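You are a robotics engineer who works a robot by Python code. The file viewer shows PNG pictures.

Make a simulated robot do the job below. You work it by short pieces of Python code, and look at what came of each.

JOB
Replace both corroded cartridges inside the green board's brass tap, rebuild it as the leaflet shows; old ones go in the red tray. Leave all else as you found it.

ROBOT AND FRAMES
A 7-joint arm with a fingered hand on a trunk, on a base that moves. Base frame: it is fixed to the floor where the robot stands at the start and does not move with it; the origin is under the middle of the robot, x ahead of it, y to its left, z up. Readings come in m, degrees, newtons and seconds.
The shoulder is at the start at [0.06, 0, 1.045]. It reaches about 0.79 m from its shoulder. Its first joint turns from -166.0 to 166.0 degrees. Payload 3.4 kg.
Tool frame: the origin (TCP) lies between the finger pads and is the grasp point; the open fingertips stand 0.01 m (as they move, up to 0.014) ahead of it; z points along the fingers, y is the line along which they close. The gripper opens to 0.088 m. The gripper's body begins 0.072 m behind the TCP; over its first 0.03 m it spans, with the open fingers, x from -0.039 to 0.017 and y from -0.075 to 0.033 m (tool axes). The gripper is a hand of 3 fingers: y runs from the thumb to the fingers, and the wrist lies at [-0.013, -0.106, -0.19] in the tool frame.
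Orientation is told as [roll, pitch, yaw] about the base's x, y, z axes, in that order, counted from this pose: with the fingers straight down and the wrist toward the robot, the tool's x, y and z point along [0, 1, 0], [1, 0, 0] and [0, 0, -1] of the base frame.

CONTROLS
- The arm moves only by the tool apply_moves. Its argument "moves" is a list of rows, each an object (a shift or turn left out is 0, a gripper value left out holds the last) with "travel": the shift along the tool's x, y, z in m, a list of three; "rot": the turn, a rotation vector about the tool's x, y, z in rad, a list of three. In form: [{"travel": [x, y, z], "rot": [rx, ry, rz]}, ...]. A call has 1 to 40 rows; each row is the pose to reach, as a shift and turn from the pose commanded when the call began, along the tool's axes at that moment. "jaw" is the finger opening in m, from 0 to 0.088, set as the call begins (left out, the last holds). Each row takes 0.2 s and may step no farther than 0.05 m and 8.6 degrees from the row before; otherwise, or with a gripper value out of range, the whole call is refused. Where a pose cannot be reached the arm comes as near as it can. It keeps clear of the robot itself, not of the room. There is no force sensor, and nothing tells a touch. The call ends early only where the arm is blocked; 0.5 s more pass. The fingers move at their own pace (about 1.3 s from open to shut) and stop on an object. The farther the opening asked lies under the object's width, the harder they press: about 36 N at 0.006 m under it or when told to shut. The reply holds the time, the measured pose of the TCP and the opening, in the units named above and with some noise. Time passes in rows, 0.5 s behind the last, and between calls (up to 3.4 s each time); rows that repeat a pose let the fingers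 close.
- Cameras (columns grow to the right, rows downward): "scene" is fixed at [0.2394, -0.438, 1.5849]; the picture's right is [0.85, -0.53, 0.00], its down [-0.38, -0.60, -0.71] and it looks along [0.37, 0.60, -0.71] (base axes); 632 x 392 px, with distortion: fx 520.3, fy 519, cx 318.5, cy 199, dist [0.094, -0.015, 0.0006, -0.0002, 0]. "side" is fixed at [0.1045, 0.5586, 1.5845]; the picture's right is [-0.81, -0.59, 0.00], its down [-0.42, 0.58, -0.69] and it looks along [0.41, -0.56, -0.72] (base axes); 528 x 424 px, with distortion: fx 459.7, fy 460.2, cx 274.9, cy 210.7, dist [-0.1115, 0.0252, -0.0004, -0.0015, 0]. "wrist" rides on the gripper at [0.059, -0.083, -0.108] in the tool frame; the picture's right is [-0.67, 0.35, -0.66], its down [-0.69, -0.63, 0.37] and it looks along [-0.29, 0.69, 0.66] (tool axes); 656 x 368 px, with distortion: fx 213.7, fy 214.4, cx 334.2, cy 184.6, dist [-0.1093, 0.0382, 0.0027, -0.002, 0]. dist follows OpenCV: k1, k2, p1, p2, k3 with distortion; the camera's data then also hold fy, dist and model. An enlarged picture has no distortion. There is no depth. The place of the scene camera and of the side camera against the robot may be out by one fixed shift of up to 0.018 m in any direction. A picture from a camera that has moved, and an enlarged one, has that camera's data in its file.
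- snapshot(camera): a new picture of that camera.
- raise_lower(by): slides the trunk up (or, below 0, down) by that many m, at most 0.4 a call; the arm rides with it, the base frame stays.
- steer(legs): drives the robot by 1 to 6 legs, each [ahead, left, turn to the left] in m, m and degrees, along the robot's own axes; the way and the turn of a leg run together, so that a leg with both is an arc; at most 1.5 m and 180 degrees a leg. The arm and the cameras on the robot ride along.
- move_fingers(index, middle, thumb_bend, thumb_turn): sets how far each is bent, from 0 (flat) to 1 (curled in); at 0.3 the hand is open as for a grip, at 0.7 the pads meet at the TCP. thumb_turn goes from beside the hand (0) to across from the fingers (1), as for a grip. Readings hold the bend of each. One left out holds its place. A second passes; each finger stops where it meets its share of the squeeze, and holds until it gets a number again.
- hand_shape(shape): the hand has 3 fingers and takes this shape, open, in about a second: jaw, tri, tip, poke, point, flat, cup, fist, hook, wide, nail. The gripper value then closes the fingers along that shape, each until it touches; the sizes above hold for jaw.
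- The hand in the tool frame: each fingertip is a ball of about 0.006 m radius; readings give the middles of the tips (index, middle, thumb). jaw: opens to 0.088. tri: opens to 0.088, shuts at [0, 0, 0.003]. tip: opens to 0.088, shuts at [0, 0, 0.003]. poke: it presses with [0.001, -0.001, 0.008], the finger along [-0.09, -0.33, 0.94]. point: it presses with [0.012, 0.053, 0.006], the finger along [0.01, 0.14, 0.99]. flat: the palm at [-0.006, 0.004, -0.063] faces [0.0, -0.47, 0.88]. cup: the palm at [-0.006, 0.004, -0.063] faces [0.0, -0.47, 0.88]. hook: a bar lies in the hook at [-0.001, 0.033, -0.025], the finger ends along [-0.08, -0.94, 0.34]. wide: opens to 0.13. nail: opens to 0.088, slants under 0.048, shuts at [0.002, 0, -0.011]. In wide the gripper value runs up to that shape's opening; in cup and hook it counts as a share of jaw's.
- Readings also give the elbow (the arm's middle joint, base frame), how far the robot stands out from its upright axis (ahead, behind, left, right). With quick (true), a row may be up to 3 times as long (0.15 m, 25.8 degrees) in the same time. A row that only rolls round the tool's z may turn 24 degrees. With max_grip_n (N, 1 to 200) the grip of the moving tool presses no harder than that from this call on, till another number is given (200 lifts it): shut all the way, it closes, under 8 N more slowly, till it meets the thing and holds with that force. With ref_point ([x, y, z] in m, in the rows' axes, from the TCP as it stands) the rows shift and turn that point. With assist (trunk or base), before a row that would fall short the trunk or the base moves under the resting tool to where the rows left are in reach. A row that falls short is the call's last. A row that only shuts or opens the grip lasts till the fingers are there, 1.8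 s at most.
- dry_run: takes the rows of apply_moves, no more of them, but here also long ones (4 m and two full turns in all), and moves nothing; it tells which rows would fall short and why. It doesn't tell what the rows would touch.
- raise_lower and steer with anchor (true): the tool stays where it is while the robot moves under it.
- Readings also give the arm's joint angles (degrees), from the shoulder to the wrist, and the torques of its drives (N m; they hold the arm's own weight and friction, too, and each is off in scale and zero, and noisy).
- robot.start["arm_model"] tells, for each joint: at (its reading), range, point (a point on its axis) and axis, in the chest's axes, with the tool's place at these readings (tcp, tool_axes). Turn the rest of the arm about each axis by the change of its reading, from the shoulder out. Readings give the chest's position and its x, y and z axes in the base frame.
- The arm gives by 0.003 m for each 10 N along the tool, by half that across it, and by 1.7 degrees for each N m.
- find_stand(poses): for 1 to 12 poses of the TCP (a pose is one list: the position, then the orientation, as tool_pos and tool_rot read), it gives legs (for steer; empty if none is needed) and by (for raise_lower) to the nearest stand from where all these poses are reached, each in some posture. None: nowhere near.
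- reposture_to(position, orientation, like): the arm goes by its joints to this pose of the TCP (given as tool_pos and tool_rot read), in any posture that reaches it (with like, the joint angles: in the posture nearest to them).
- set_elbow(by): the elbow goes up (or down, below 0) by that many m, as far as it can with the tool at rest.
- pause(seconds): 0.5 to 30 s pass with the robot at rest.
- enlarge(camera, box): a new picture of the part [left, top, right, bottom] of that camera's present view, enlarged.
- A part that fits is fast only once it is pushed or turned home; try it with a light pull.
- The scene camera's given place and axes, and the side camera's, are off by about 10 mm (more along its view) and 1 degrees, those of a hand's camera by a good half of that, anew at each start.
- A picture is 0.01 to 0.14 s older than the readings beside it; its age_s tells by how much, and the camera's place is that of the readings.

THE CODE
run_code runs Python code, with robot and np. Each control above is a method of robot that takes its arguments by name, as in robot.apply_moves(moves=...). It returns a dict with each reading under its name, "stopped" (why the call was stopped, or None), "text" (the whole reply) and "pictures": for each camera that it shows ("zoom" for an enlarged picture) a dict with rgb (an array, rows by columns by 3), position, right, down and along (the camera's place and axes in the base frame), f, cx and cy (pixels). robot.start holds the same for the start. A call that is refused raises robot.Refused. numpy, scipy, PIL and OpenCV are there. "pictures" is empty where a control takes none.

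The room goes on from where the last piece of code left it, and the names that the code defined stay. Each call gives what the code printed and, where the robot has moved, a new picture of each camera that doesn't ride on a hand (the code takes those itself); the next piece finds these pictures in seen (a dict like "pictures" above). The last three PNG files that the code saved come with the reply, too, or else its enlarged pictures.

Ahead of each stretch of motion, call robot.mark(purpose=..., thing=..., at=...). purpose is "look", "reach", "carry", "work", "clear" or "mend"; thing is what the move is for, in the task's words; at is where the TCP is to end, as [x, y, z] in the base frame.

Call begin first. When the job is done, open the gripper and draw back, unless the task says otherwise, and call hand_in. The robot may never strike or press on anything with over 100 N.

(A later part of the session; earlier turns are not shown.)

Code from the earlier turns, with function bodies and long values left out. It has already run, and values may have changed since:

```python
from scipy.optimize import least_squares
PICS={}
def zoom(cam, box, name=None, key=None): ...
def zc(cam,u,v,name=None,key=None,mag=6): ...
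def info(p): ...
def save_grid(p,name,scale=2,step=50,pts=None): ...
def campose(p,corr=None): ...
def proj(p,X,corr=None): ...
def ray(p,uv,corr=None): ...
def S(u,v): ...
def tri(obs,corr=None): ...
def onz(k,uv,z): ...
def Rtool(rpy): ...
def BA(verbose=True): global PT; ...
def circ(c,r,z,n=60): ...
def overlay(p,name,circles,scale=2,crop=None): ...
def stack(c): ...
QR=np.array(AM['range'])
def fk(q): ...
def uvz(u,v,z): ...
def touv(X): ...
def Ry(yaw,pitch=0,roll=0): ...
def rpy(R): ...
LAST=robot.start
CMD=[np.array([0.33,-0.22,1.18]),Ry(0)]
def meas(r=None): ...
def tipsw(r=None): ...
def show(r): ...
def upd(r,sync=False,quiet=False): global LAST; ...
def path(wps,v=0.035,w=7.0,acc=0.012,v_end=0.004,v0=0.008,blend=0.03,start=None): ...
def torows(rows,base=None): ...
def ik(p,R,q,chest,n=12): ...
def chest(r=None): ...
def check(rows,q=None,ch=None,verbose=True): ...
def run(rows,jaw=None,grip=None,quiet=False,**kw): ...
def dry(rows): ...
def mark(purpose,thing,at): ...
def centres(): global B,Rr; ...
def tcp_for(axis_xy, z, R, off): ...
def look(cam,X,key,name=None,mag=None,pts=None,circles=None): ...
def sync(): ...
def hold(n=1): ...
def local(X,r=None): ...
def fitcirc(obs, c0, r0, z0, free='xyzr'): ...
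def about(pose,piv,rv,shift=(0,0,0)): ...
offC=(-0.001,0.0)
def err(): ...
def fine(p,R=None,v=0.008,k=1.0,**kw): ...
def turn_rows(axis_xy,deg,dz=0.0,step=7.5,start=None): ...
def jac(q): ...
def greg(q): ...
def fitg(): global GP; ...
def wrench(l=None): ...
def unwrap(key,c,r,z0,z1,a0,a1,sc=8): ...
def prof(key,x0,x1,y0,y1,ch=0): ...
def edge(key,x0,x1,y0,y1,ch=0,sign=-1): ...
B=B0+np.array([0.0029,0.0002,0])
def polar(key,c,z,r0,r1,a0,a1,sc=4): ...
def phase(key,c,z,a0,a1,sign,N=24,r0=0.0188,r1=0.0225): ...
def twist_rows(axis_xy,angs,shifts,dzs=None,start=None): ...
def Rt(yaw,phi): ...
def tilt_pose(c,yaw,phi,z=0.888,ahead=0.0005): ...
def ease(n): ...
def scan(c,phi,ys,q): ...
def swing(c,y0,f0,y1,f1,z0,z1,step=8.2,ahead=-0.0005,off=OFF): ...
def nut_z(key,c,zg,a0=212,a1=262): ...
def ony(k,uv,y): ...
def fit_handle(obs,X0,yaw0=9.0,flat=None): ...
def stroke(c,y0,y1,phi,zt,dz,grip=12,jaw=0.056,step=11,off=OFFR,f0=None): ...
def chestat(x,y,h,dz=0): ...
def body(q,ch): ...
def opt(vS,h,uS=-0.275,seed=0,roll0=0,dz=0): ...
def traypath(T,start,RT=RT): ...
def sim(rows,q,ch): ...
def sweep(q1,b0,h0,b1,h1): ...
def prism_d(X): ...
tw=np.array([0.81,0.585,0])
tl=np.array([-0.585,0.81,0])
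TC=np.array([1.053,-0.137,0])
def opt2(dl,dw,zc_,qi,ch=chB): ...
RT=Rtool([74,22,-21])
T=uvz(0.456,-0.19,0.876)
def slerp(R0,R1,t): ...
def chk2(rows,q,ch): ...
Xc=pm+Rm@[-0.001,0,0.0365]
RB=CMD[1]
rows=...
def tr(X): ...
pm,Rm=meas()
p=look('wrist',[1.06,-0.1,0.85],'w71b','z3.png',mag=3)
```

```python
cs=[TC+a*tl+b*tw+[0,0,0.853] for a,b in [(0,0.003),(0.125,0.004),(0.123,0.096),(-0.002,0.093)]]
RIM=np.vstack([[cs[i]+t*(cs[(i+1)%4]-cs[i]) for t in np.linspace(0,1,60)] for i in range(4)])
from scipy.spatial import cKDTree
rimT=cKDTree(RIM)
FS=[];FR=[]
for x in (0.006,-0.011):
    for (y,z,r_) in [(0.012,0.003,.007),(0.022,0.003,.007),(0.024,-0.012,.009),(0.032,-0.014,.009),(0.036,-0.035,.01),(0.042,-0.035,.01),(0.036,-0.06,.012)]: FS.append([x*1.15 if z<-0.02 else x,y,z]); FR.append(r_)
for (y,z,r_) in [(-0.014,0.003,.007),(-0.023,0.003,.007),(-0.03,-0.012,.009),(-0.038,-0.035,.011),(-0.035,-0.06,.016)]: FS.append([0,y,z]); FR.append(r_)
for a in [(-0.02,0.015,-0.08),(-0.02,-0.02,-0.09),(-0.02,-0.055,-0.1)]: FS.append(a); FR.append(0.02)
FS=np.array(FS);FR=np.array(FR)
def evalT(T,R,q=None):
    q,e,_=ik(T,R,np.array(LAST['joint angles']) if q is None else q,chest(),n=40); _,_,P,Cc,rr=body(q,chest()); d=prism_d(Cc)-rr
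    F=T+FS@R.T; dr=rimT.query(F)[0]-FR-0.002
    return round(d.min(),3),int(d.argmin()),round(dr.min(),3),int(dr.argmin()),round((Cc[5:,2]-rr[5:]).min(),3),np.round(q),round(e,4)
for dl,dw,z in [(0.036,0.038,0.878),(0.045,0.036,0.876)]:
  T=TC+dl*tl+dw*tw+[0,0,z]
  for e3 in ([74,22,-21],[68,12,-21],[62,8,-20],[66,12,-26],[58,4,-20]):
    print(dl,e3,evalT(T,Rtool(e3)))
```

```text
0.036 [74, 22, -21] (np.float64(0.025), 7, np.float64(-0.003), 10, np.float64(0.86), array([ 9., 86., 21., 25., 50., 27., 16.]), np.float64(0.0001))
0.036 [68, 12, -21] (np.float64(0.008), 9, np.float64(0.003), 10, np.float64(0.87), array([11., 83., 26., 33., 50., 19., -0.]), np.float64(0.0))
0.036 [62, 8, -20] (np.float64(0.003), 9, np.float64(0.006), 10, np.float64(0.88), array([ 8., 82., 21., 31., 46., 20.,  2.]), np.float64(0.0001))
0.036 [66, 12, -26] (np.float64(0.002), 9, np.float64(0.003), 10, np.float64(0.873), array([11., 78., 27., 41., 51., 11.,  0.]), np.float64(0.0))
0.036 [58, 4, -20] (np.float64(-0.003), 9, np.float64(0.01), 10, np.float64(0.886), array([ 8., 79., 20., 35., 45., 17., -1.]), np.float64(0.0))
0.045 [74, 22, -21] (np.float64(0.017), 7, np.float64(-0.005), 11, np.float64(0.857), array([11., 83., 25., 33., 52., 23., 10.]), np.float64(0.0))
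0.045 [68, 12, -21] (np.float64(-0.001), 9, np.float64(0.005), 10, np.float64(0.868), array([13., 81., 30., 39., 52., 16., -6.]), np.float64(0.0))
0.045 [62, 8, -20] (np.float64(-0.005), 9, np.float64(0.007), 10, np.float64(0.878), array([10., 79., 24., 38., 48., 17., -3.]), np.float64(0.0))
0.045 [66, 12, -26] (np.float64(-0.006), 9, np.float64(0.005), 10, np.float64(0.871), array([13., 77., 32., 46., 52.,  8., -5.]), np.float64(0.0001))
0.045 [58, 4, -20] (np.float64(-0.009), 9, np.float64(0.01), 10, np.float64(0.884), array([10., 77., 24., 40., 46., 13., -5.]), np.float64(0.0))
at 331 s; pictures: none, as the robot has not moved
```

```python
qc=np.array(LAST['joint angles']); ch=chest()
def parts(q):
    p,R,P,Cc,rr=body(q,ch); F=p+FS@R.T
    return p,R,prism_d(Cc)-rr,rimT.query(F)[0]-FR-0.002,np.r_[Cc[5:,2]-rr[5:],F[:,2]-FR]
def opt3(dl,dw,q0,cl=0.024):
    def res(q):
        p,R,d,dr,zz=parts(q); c=tr(p+0.012*R[:,2]); c=(p+0.012*R[:,2]); m=np.minimum(q-QR[:,0],QR[:,1]-q)
        return np.r_[((c-TC)@tl-dl)*300,((c-TC)@tw-dw)*300,(c[2]-0.84)*60,np.clip(cl-d,0,None)*600,np.clip(0.005-dr,0,None)*1000,np.clip(0.84-zz,0,None)*1000,max(0,23-q[3])*0.5,(q[2]-qc[2])*0.1,(q-qc)*0.003]
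    so=least_squares(res,q0); q=so.x; p,R,d,dr,zz=parts(q)
    print(dl,round(so.cost,1),np.round(q),'tcp',tr(p),'c',tr(p+0.012*R[:,2]),np.round(rpy(R)),'z',np.round(R[:,2],2),'leaf',round(d.min(),3),d.argmin(),'rim',round(dr.min(),3),dr.argmin(),round(zz.min(),3)); return q,p,R
for dl in (0.03,0.05):
    for q7 in (19,-30,60): o=opt3(dl,0.046,np.r_[qc[:6],q7])
```

```text
0.03 2.3 [ 8. 85. 19. 23. 38. 25. 20.] tcp [0.0242 0.0372 0.8805] c [0.031  0.0459 0.8756] [ 65.  15. -23.] z [ 0.26  0.88 -0.4 ] leaf 0.024 9 rim 0.005 8 0.857
0.03 2.3 [ 7. 84. 20. 23. 25. 25. 31.] tcp [0.0243 0.0373 0.8808] c [0.0307 0.0457 0.8752] [ 61.  15. -25.] z [ 0.26  0.84 -0.47] leaf 0.024 9 rim 0.005 8 0.857
0.03 2.3 [ 7. 84. 20. 23. 25. 25. 31.] tcp [0.0243 0.0373 0.8808] c [0.0307 0.0457 0.8752] [ 61.  15. -25.] z [ 0.26  0.84 -0.47] leaf 0.024 9 rim 0.005 8 0.857
0.05 2.6 [ 8. 86. 20. 23. 47. 29. 16.] tcp [0.0421 0.0366 0.8814] c [0.0498 0.0451 0.8777] [ 71.  20. -19.] z [ 0.2   0.93 -0.31] leaf 0.024 7 rim 0.005 10 0.856
0.05 2.6 [ 8. 86. 20. 23. 47. 29. 16.] tcp [0.0421 0.0366 0.8814] c [0.0498 0.0451 0.8777] [ 71.  20. -19.] z [ 0.2   0.93 -0.31] leaf 0.024 7 rim 0.005 10 0.856
0.05 2.6 [ 8. 86. 20. 23. 47. 29. 16.] tcp [0.0421 0.0366 0.8814] c [0.0498 0.0451 0.8777] [ 71.  20. -19.] z [ 0.2   0.93 -0.31] leaf 0.024 7 rim 0.005 10 0.856
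at 331 s; pictures: none, as the robot has not moved
```

```python
for uv in [(850,255),(920,320),(960,365),(990,405)]:
    print(uv,[tr(onz('sc71',S(*uv),z)) for z in (0.86,0.87,0.88)])
RT=Rtool([71,20,-19]); T=TC+0.041*tl+0.037*tw+[0,0,0.882]
print(wrench())
r=run(path([(T+[0,0,0.011]-err(),RT)],v=0.015,v_end=0.003)); print(wrench())
p=look('scene',[1.06,-0.085,0.87],'sc72','z1.png',mag=6)
p=look('wrist',[1.06,-0.08,0.865],'w72','z3.png',mag=3)
```

```text
(850, 255) [array([0.0582, 0.0848, 0.86  ]), array([0.0607, 0.072 , 0.87  ]), array([0.0632, 0.0593, 0.88  ])]
(920, 320) [array([0.0404, 0.0659, 0.86  ]), array([0.0431, 0.0533, 0.87  ]), array([0.0459, 0.0408, 0.88  ])]
(960, 365) [array([0.0302, 0.0523, 0.86  ]), array([0.0331, 0.04  , 0.87  ]), array([0.036 , 0.0277, 0.88  ])]
(990, 405) [array([0.0227, 0.04  , 0.86  ]), array([0.0257, 0.0279, 0.87  ]), array([0.0287, 0.0157, 0.88  ])]
[-2.06  0.6   1.87  0.06  0.06 -0.42]
t 333.2 stop None pos [ 1.0595 -0.083   0.8938] rot [71.1, 20.2, -19.4] err mm [0.9 0.4 0.8] w 0.0092
  tips [[0.0047, 0.0063, 0.0037], [-0.0103, 0.01, 0.0029], [0.0014, -0.0121, 0.002]] q [7.8, 83.9, 18.1, 24.9, 47.1, 29.0, 18.4] tq [0.66, -16.47, 1.45, -5.43, 0.41, -0.27, 0.01] elbow [0.6168, -0.2635, 1.0389]
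[-2.11 -0.22  1.84  0.16  0.06 -0.31]
at 333 s; pictures: scene, side, z1.png, z3.png
```

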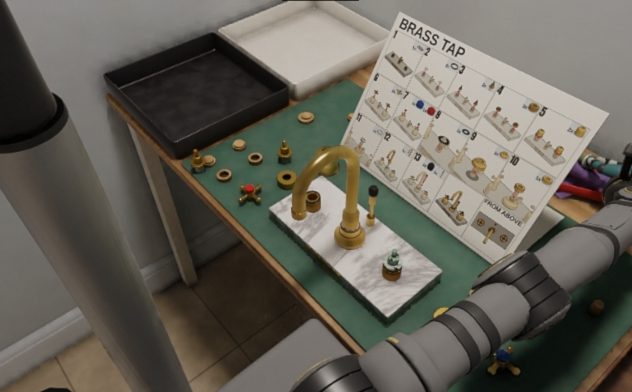

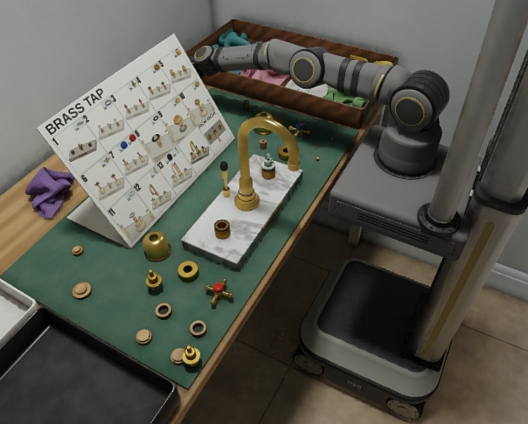

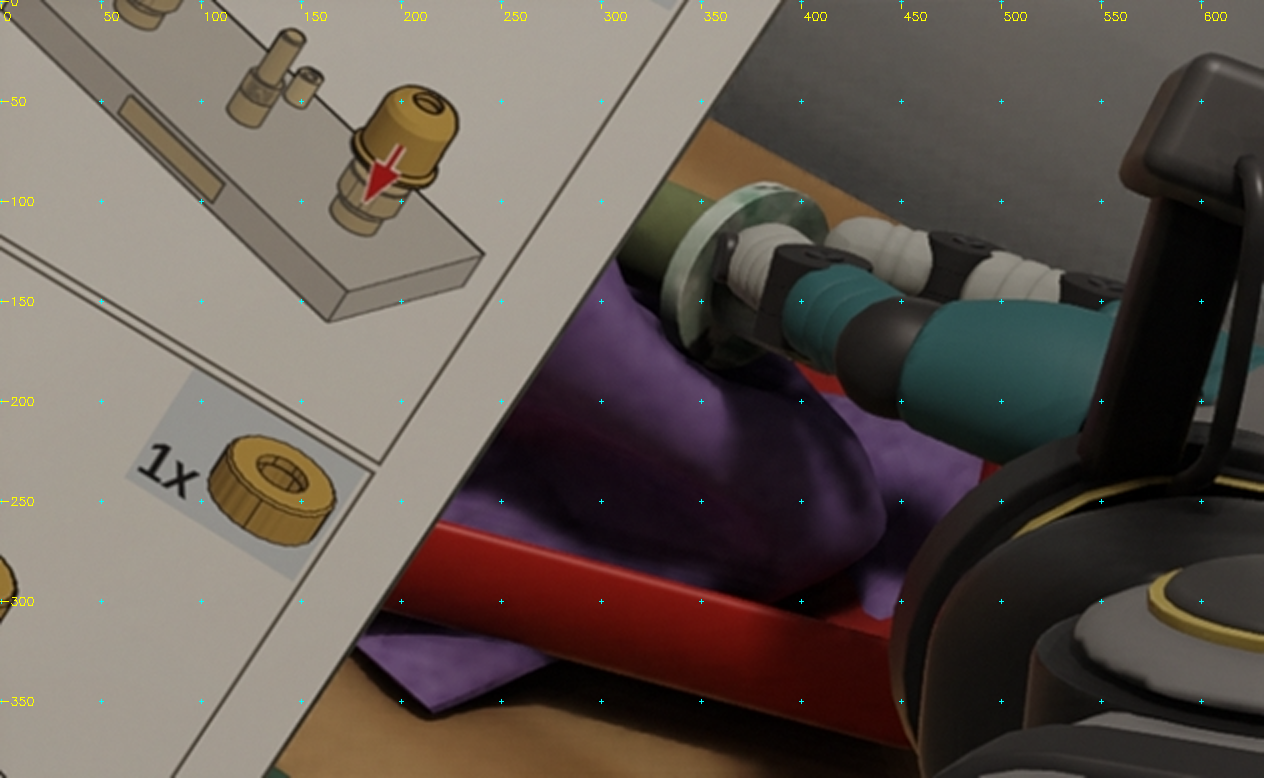

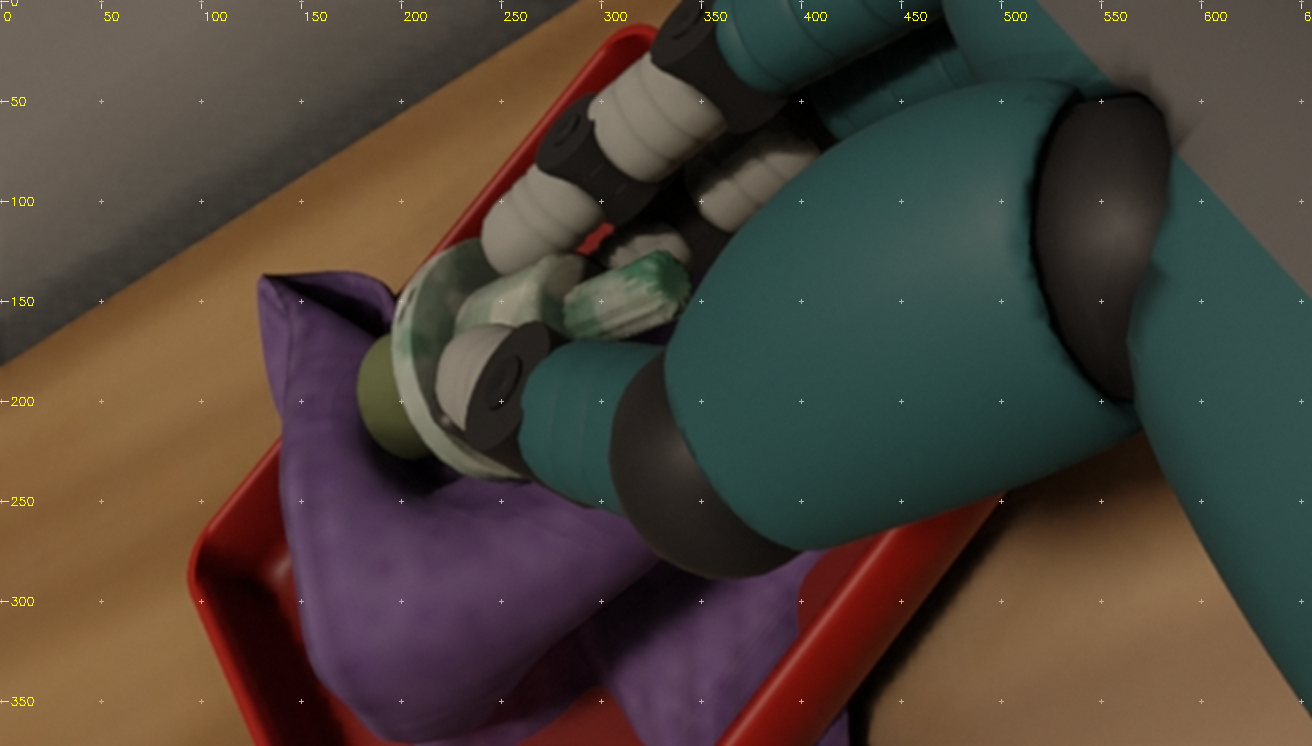

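```python
w0=wrench()
for dz in (0.005,0.006):
    r=run(path([(CMD[0]-[0,0,dz],CMD[1])],v=0.004,v0=0.003,v_end=0.002)); w=wrench(); print(w)
    if w[2]<w0[2]-4: print('load'); break
p=look('scene',[1.06,-0.085,0.87],'sc73','z1.png',mag=6)
p=look('wrist',[1.06,-0.08,0.865],'w73','z3.png',mag=3)
```

```text
t 334.1 stop None pos [ 1.0586 -0.0843  0.889 ] rot [71.0, 20.2, -18.9] err mm [ 0.  -0.9  1. ] w 0.0094
  tips [[0.0047, 0.0063, 0.0037], [-0.0091, 0.0099, 0.0028], [0.0001, -0.0132, 0.0026]] q [7.4, 86.0, 17.7, 21.8, 46.7, 30.4, 18.9] tq [-0.16, -15.73, 0.97, -5.79, 0.31, -0.16, 0.06] elbow [0.6143, -0.2628, 1.0292]
[ 1.22  0.6   1.88 -0.03  0.62 -0.03]
t 335.1 stop None pos [ 1.0579 -0.0838  0.8816] rot [71.0, 20.2, -18.9] err mm [-0.7 -0.4 -0.4] w 0.0094
  tips [[0.0047, 0.0063, 0.0037], [-0.0077, 0.0094, 0.003], [0.0001, -0.0132, 0.0026]] q [6.9, 87.6, 17.4, 19.6, 46.5, 30.9, 19.4] tq [-0.01, -15.5, 1.04, -5.79, 0.33, -0.23, 0.01] elbow [0.6174, -0.2606, 1.0202]
[ 1.22  0.44  1.33  0.08  0.38 -0.01]
at 335 s; pictures: scene, side, z1.png, z3.png
```

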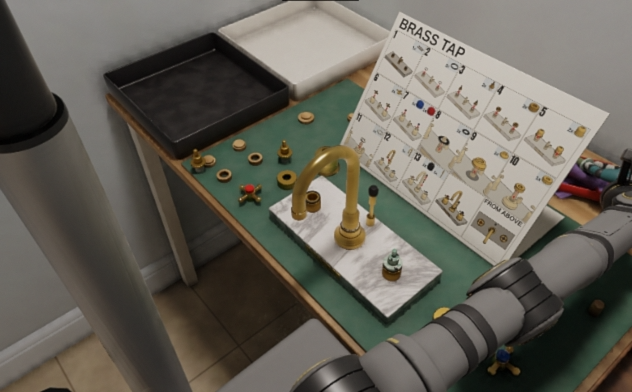

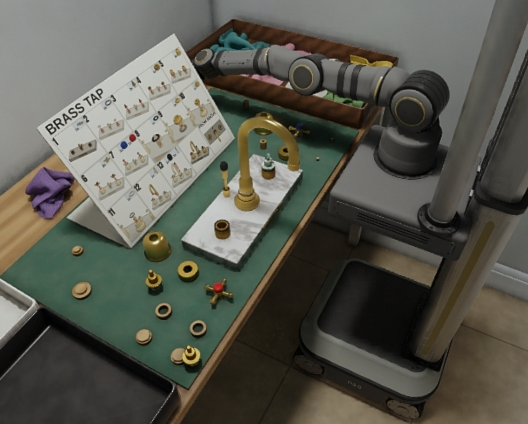

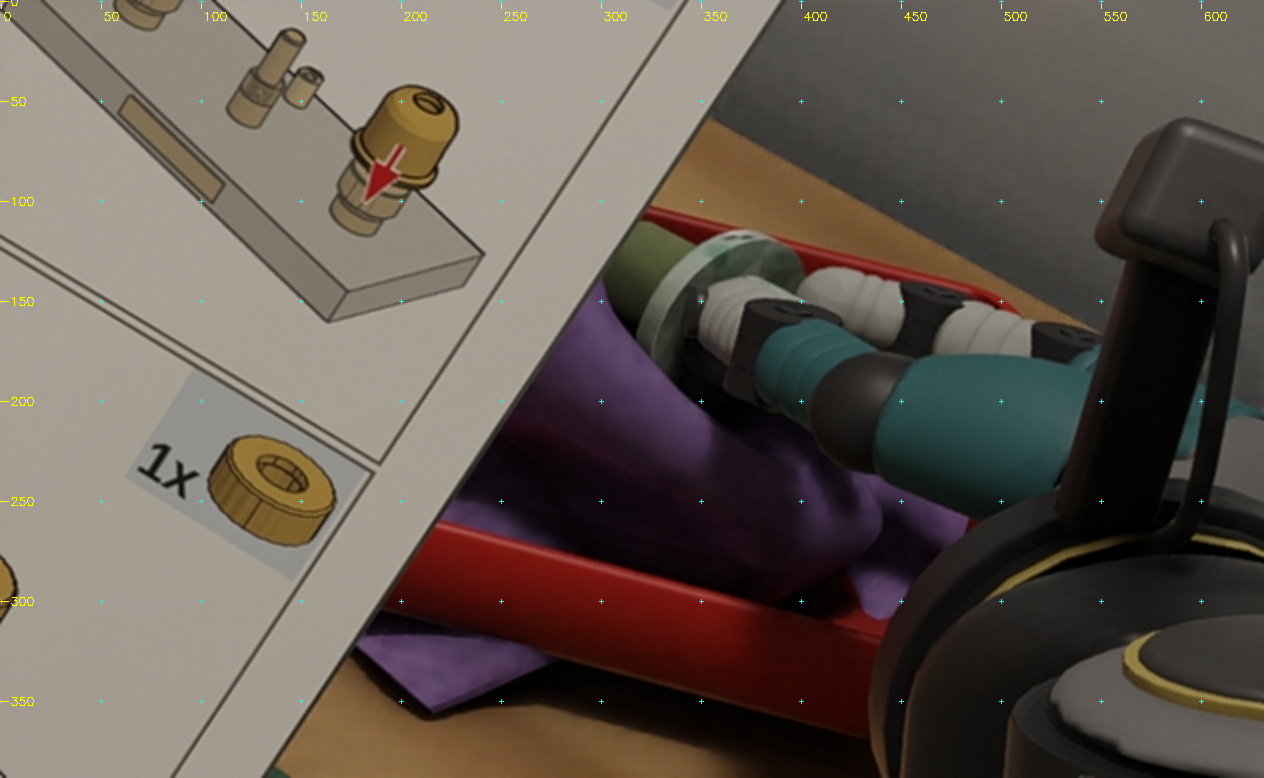

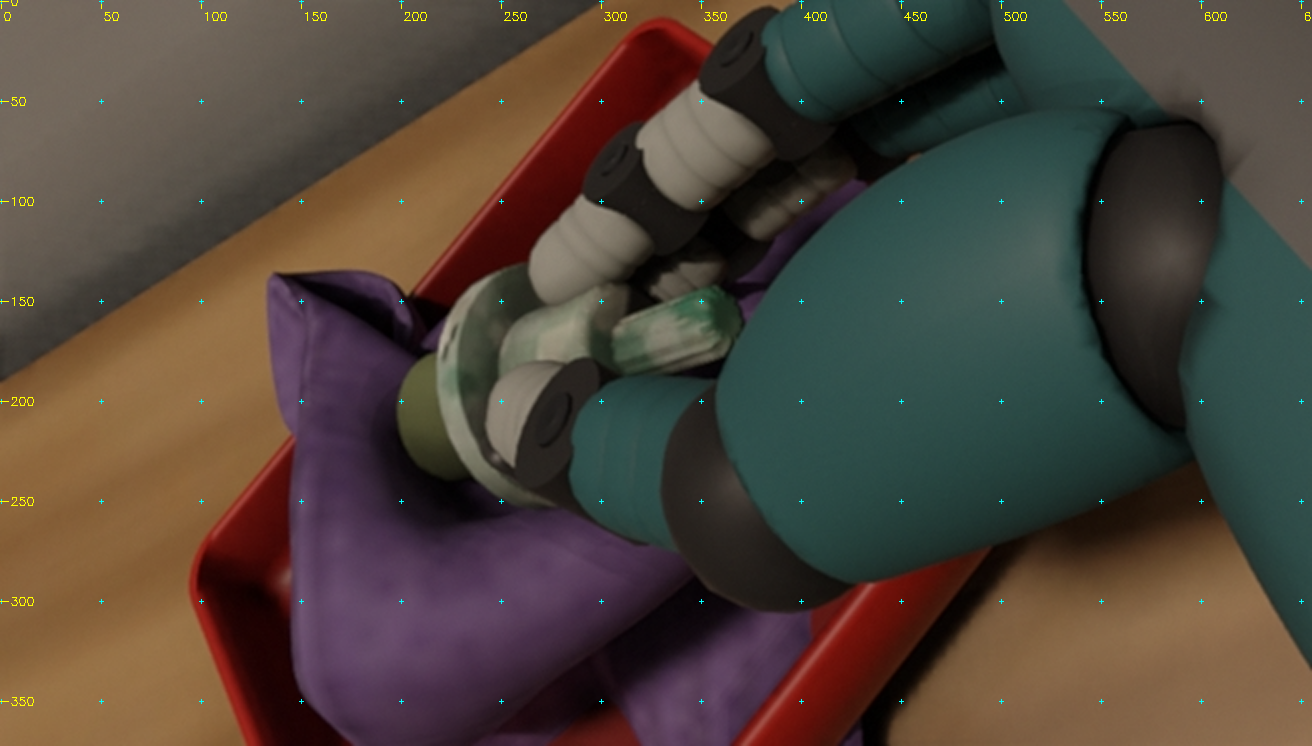

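```python
mark('clear','old red side cartridge',uvz(0.44,-0.27,0.96))
r=run(hold(),jaw=0.036)
p=look('scene',[1.06,-0.085,0.87],'sc74','z1.png',mag=6)
p=look('wrist',[1.06,-0.08,0.865],'w74','z3.png',mag=3)
```

```text
t 336.5 stop None pos [ 1.058  -0.084   0.8818] rot [71.0, 20.2, -18.9] err mm [-0.6 -0.6 -0.2] w 0.036
  tips [[0.0056, 0.0243, 0.0035], [-0.0091, 0.0246, 0.0031], [-0.0003, -0.0248, 0.0017]] q [6.9, 87.6, 17.4, 19.6, 46.5, 30.9, 19.4] tq [0.13, -15.65, 1.0, -5.41, 0.27, -0.19, 0.01] elbow [0.6174, -0.2606, 1.0202]
at 337 s; pictures: scene, side, z1.png, z3.png
```

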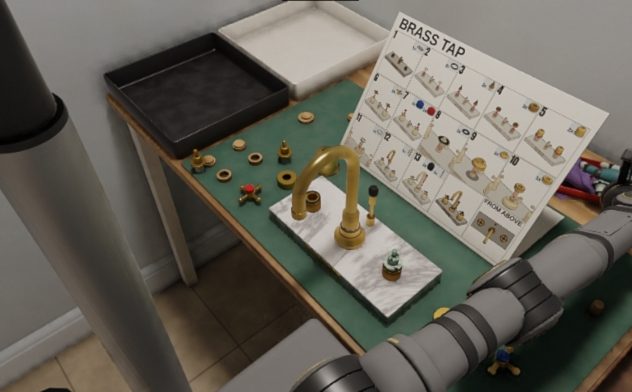

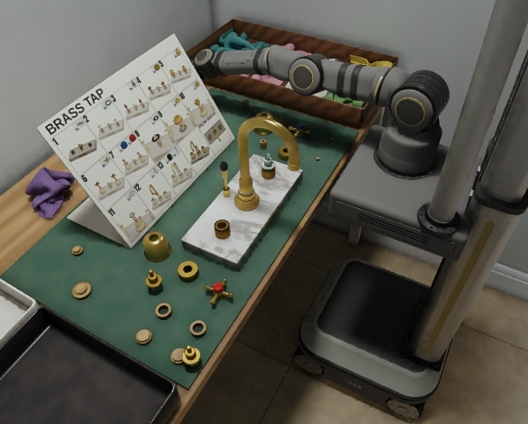

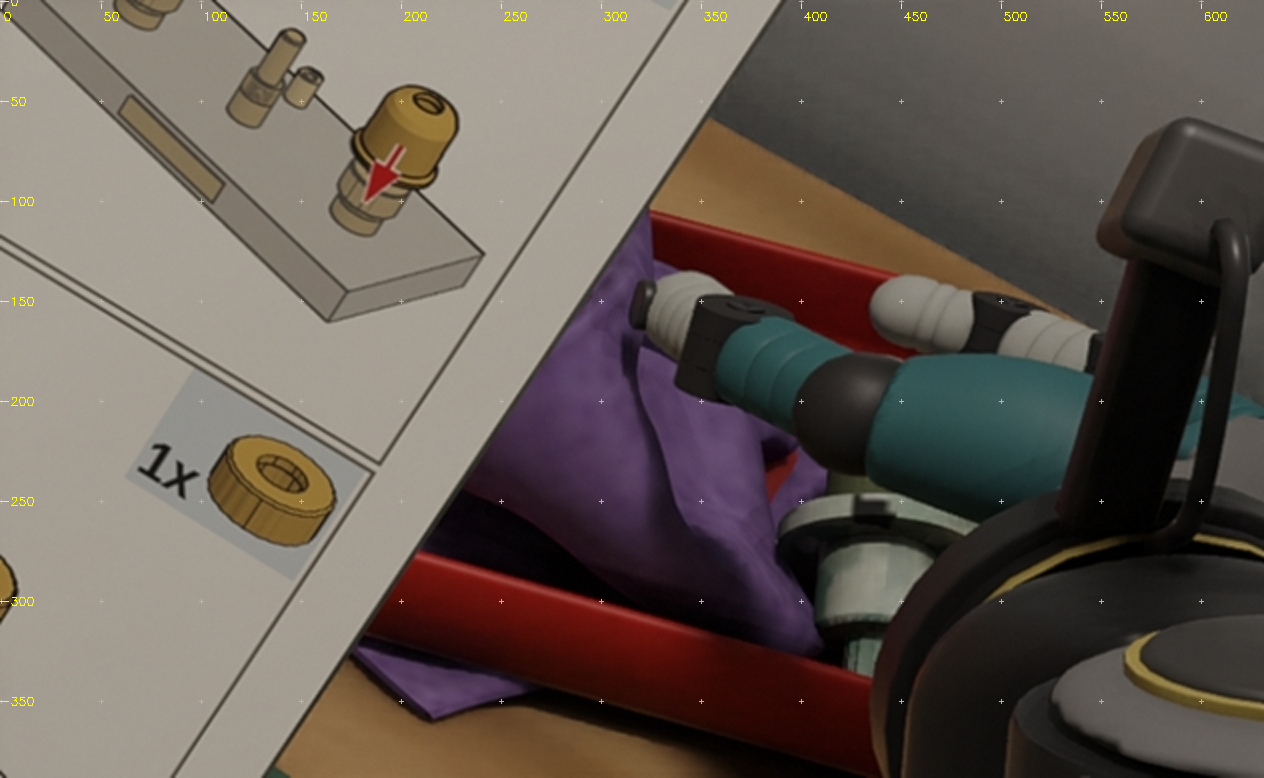

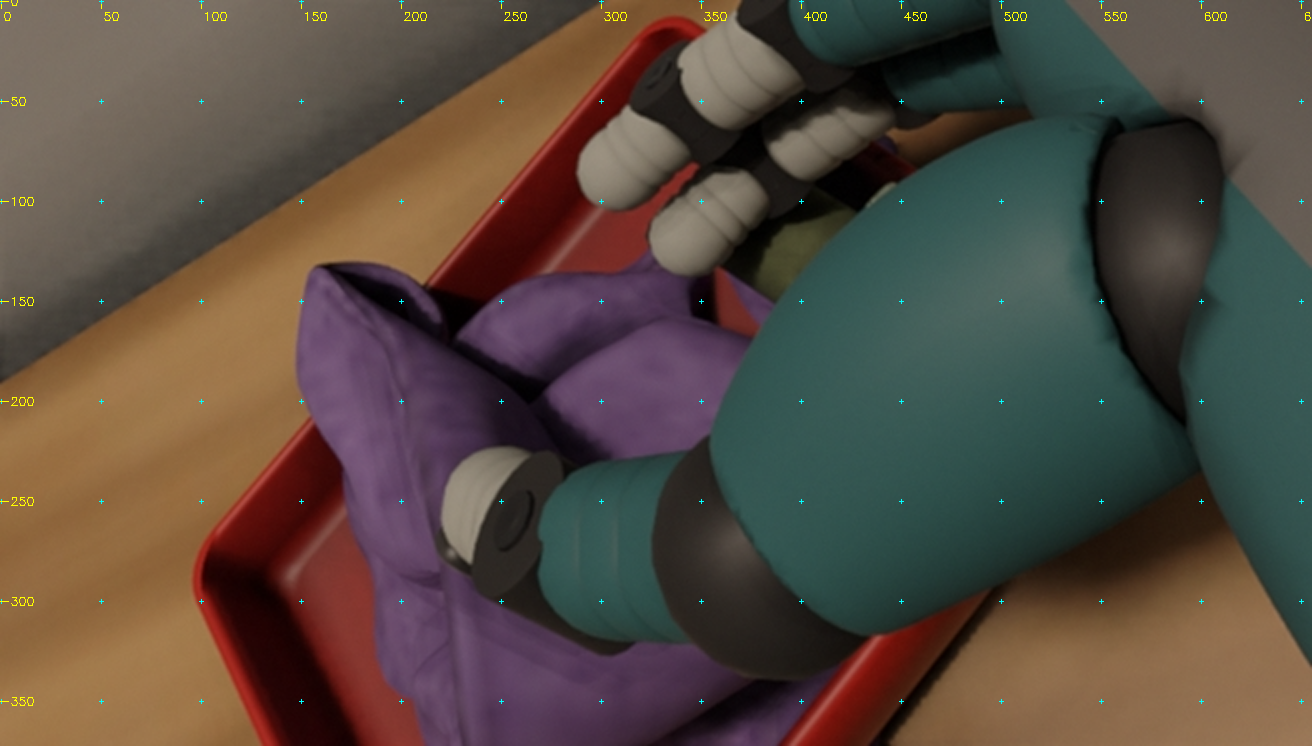

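```python
q0=np.array(LAST['joint angles'])
for yw in (50,70,90):
    Rg=Ry(yw); gc=tcp_for(B,0.901,Rg,offC)
    wps=[(CMD[0]+[0,-0.005,0.05],RT),(uvz(0.43,-0.285,0.975),RT),(uvz(0.20,-0.30,1.0),slerp(RT,Rg,0.5)),(np.r_[gc[:2],0.965],Rg),(gc+[0,0,0.009],Rg)]
    rows=path(wps,v=0.04,blend=0.04); check(rows); chk2(rows,q0,chest())
    if yw==70: print(sim(rows,q0,chest())[::2])
```

```text
rows 23 clear {'spout': (0.047, 20, 1), 'leaf': (0.027, 0, 7), 'knob': (0.048, 21, 1)} ikerr 0.0135 q [ 44. -27.  65. 147.  86.  33. -88.] elbow [ 0.2875 -0.19    1.2837]
prism (0.028, 0, 7) q [ 44. -27.  65. 147.  86.  33. -88.] e 0.0135
rows 25 clear {'spout': (0.037, 24, 1), 'leaf': (0.027, 0, 7), 'knob': (0.045, 24, 1)} ikerr 0.0002 q [  54.  -17.   69.  144.   78.   41. -106.] elbow [ 0.3324 -0.2068  1.2972]
prism (0.028, 0, 7) q [  54.  -17.   69.  144.   78.   41. -106.] e 0.0
[[   9.   83.   19.   26.   47.   29.   17.    0.]
 [  14.   72.   20.   38.   48.   30.   15.    0.]
 [  25.   63.   23.   51.   49.   35.    5.    0.]
 [  35.   54.   30.   66.   50.   38.  -13.    0.]
 [  43.   47.   34.   78.   49.   42.  -27.    0.]
 [  50.   39.   37.   88.   47.   47.  -40.    0.]
 [  57.   31.   40.   97.   46.   51.  -52.    0.]
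 [  61.   21.   46.  109.   48.   49.  -65.    0.]
 [  64.    9.   53.  121.   53.   49.  -77.    0.]
 [  63.   -8.   58.  131.   63.   52.  -89.    0.]
 [  54.  -24.   58.  138.   71.   56.  -94.    0.]
 [  51.  -24.   64.  142.   76.   48. -101.    0.]
 [  54.  -17.   69.  144.   78.   41. -106.    0.]]
rows 27 clear {'spout': (0.032, 26, 3), 'leaf': (0.027, 0, 7), 'knob': (0.047, 26, 1)} ikerr 0.0002 q [  62.    4.   77.  136.   52.   39. -108.] elbow [ 0.3969 -0.2766  1.3041]
prism (0.028, 0, 7) q [  62.    4.   77.  136.   52.   39. -108.] e 0.0001
at 337 s; pictures: none, as the robot has not moved
```

```python
Rg=Ry(92); gc=tcp_for(B,0.901,Rg,offC)
wps=[(CMD[0]+[0,-0.005,0.05],RT),(uvz(0.43,-0.285,0.975),RT),(uvz(0.20,-0.29,1.0),slerp(RT,Rg,0.55)),(np.r_[gc[:2],0.965],Rg),(gc+[0,0,0.009],Rg)]
rows=path(wps,v=0.04,blend=0.04); qb,_,_=check(rows); print(sim(rows,q0,chest())[::3])
back=path([(np.r_[gc[:2],0.975],Rg),(uvz(0.20,-0.29,1.01),slerp(RT,Rg,0.55)),(uvz(0.44,-0.285,0.975),RT),(T+[0,0,0.03],RT)],v=0.04,blend=0.04,start=rows[-1]); chk2(back,qb,chest())
mark('reach','old blue side cartridge',gc)
r=run(rows,jaw=0.04)
p=look('scene',[1.06,-0.085,0.85],'sc75t','z1.png',mag=6)
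p=look('side',np.r_[B[:2],0.90],'si75','z2.png',pts=tipsw())
p=look('wrist',np.r_[B[:2],0.90],'w75','z3.png',mag=3,circles=[circ(B,0.009,0.903,24),circ(B,0.0158,0.8894,24),circ(B,0.0035,0.9203,8)])
```

```text
rows 28 clear {'spout': (0.032, 27, 1), 'leaf': (0.027, 0, 7), 'knob': (0.048, 27, 1)} ikerr 0.0002 q [  59.    6.   74.  135.   49.   40. -107.] elbow [ 0.4027 -0.2821  1.303 ]
[[   9.   83.   19.   26.   47.   29.   17.    0.]
 [  19.   68.   21.   42.   49.   33.   13.    0.]
 [  33.   59.   29.   59.   50.   40.  -11.    0.]
 [  41.   53.   34.   70.   47.   48.  -31.    0.]
 [  48.   46.   38.   79.   43.   56.  -48.    0.]
 [  54.   37.   42.   90.   39.   62.  -64.    0.]
 [  58.   24.   50.  107.   40.   58.  -80.    0.]
 [  61.    7.   61.  122.   47.   56.  -95.    0.]
 [  57.  -12.   67.  133.   59.   57. -109.    0.]
 [  59.    6.   74.  135.   49.   40. -107.    0.]]
prism (0.026, 26, 7) q [10. 81. 23. 28. 40. 28. 20.] e 0.0
t 343.4 stop None pos [ 0.596  -0.0638  0.9117] rot [-0.1, 0.0, 91.9] err mm [0.2 1.1 1.7] w 0.0399
  tips [[0.0056, 0.026, 0.004], [-0.0084, 0.0262, 0.0034], [0.0, -0.0269, 0.002]] q [56.8, 6.5, 72.4, 134.8, 48.3, 39.0, -106.1] tq [0.59, -1.66, 0.71, -4.29, 0.2, 0.06, 0.08] elbow [0.4032, -0.2856, 1.3018]
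at 343 s; pictures: scene, side, z1.png, z2.png, z3.png
```

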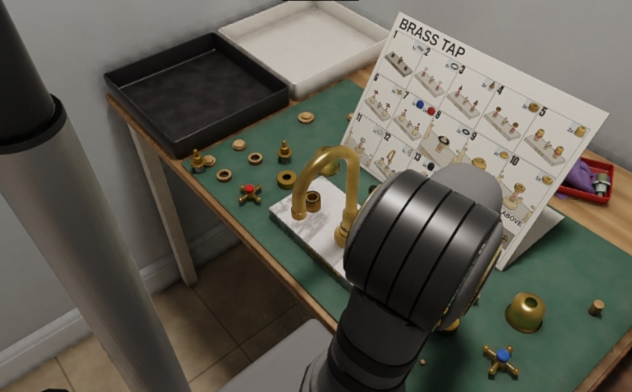

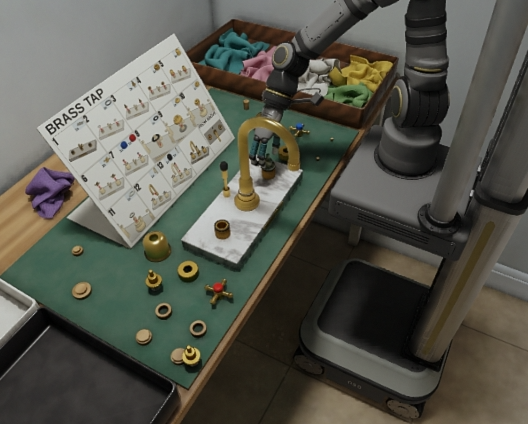

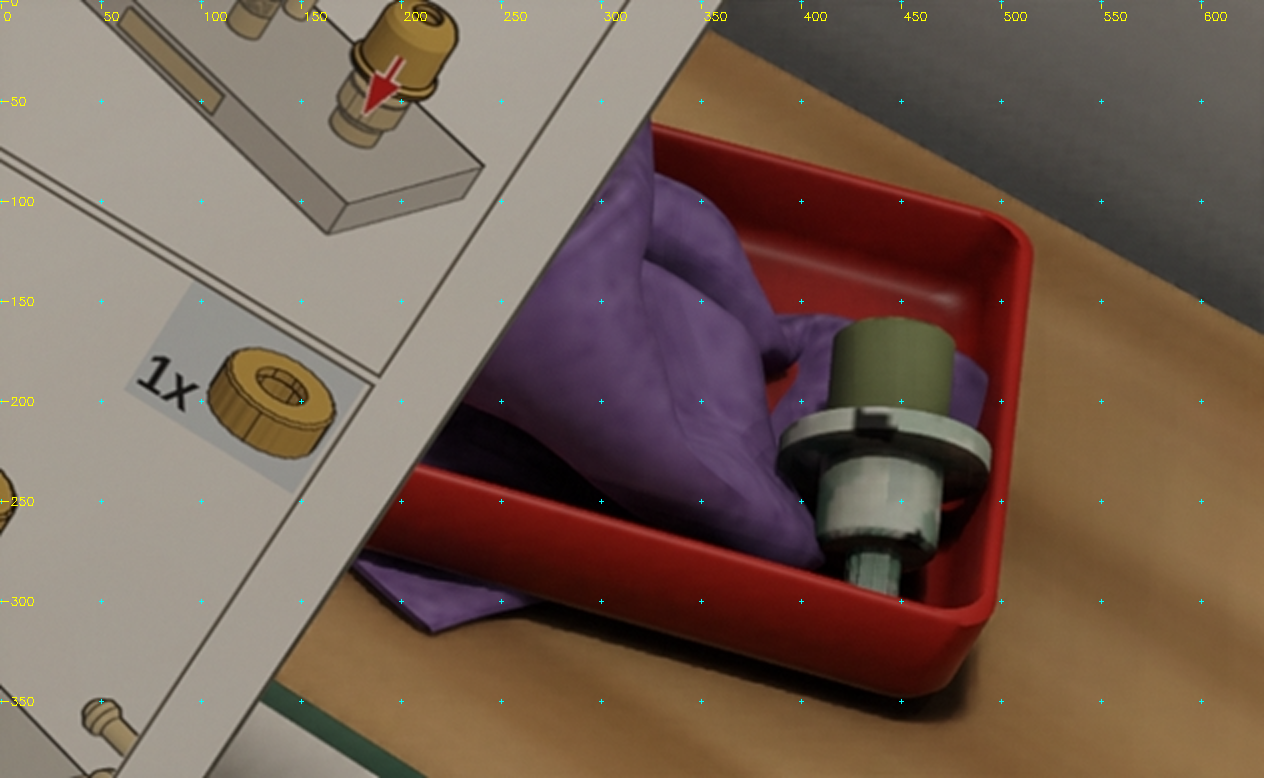

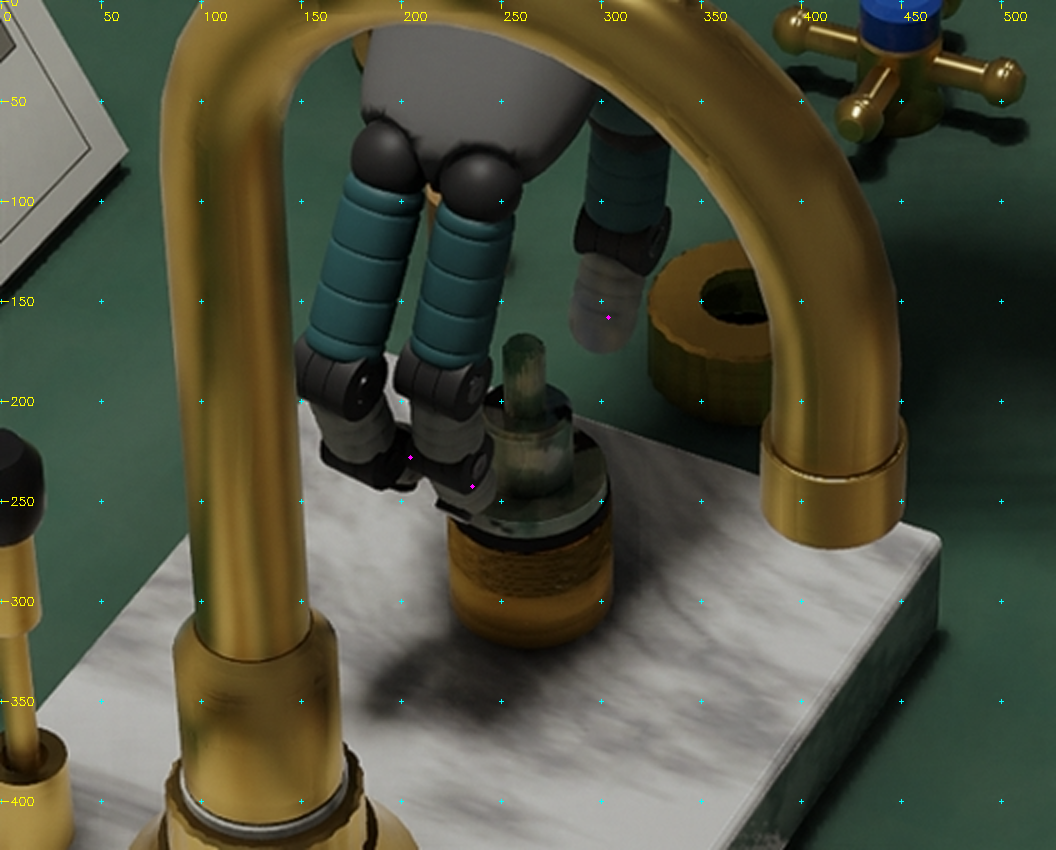

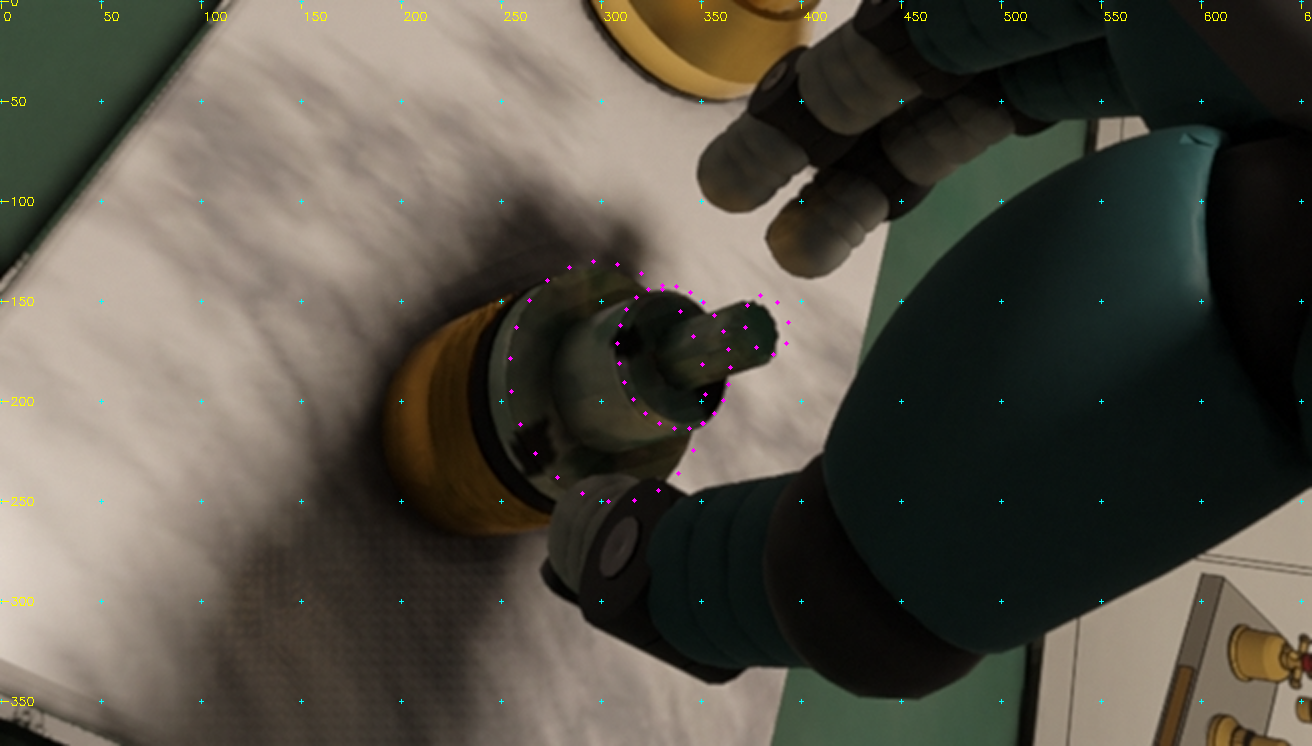

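```python
r=run(path([(CMD[0]+[0,-0.0008,-0.0095],CMD[1])],v=0.008,v0=0.005,v_end=0.002))
r=run(hold(),jaw=0.0,grip=20); print(wrench(),np.round(tipsw()-np.r_[B[:2],0],4))
mark('work','old blue side cartridge',CMD[0]+[0,0,0.05])
r=run(path([(CMD[0]+[0,0,0.006],CMD[1])],v=0.003,v0=0.002,v_end=0.003)); w=wrench(); print(w)
if w[2]<9:
    r=run(path([(CMD[0]+[0,0,0.045],CMD[1])],v=0.012,v0=0.003,v_end=0.006)); print(wrench())
p=look('side',np.r_[B[:2],0.90],'si76','z2.png')
p=look('wrist',np.r_[B[:2],0.905],'w76','z3.png',mag=3)
```

```text
t 344.3 stop None pos [ 0.597  -0.0637  0.9027] rot [-0.1, 0.0, 91.9] err mm [1.2 2.  2.2] w 0.0399
  tips [[0.0056, 0.026, 0.004], [-0.0084, 0.0262, 0.0034], [0.0, -0.0269, 0.002]] q [55.1, 9.7, 70.9, 135.4, 46.2, 36.1, -105.9] tq [0.71, -1.88, 0.81, -3.7, 0.23, 0.06, 0.01] elbow [0.4142, -0.2962, 1.2961]
t 346.2 stop None pos [ 0.5967 -0.0635  0.9025] rot [-0.1, 0.0, 91.9] err mm [0.9 2.2 2. ] w 0.0096
  tips [[0.0063, 0.0078, 0.0035], [-0.0105, 0.0087, 0.003], [-0.0003, -0.0139, 0.0021]] q [55.1, 9.7, 70.9, 135.4, 46.2, 36.0, -105.9] tq [0.7, -2.6, 0.58, -4.11, 0.17, -0.07, -0.03] elbow [0.4142, -0.2962, 1.2961]
[ 0.65 -1.16  0.75 -0.01  0.04  0.06] [[-0.0067  0.009   0.899 ]
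 [ 0.0101  0.0104  0.8995]
 [ 0.0006 -0.0125  0.9004]]
t 347.3 stop None pos [ 0.5961 -0.0644  0.9074] rot [0.0, 0.0, 91.9] err mm [0.3 1.3 0.9] w 0.0093
  tips [[0.006, 0.0075, 0.0027], [-0.0091, 0.0091, 0.0028], [-0.0008, -0.0137, 0.0028]] q [56.5, 7.6, 72.0, 135.1, 47.7, 38.0, -106.2] tq [0.78, -2.62, 0.67, -4.75, 0.31, 0.08, 0.02] elbow [0.4072, -0.2892, 1.2983]
[-0.66 -1.44  4.59 -0.18 -0.12 -0.06]
t 348.7 stop None pos [ 0.5966 -0.0657  0.9528] rot [-0.1, 0.0, 91.9] err mm [ 0.8 -0.   1.3] w 0.0089
  tips [[0.0073, 0.0079, 0.003], [-0.009, 0.0105, 0.0029], [0.0002, -0.013, 0.0021]] q [57.3, -12.1, 67.6, 132.4, 59.6, 56.8, -109.2] tq [0.37, 0.06, -1.33, -4.94, 0.28, 0.19, 0.09] elbow [0.3511, -0.2261, 1.3047]
[ 0.59 -0.63  2.7  -0.19  0.27  0.1 ]
at 349 s; pictures: scene, side, z2.png, z3.png
```

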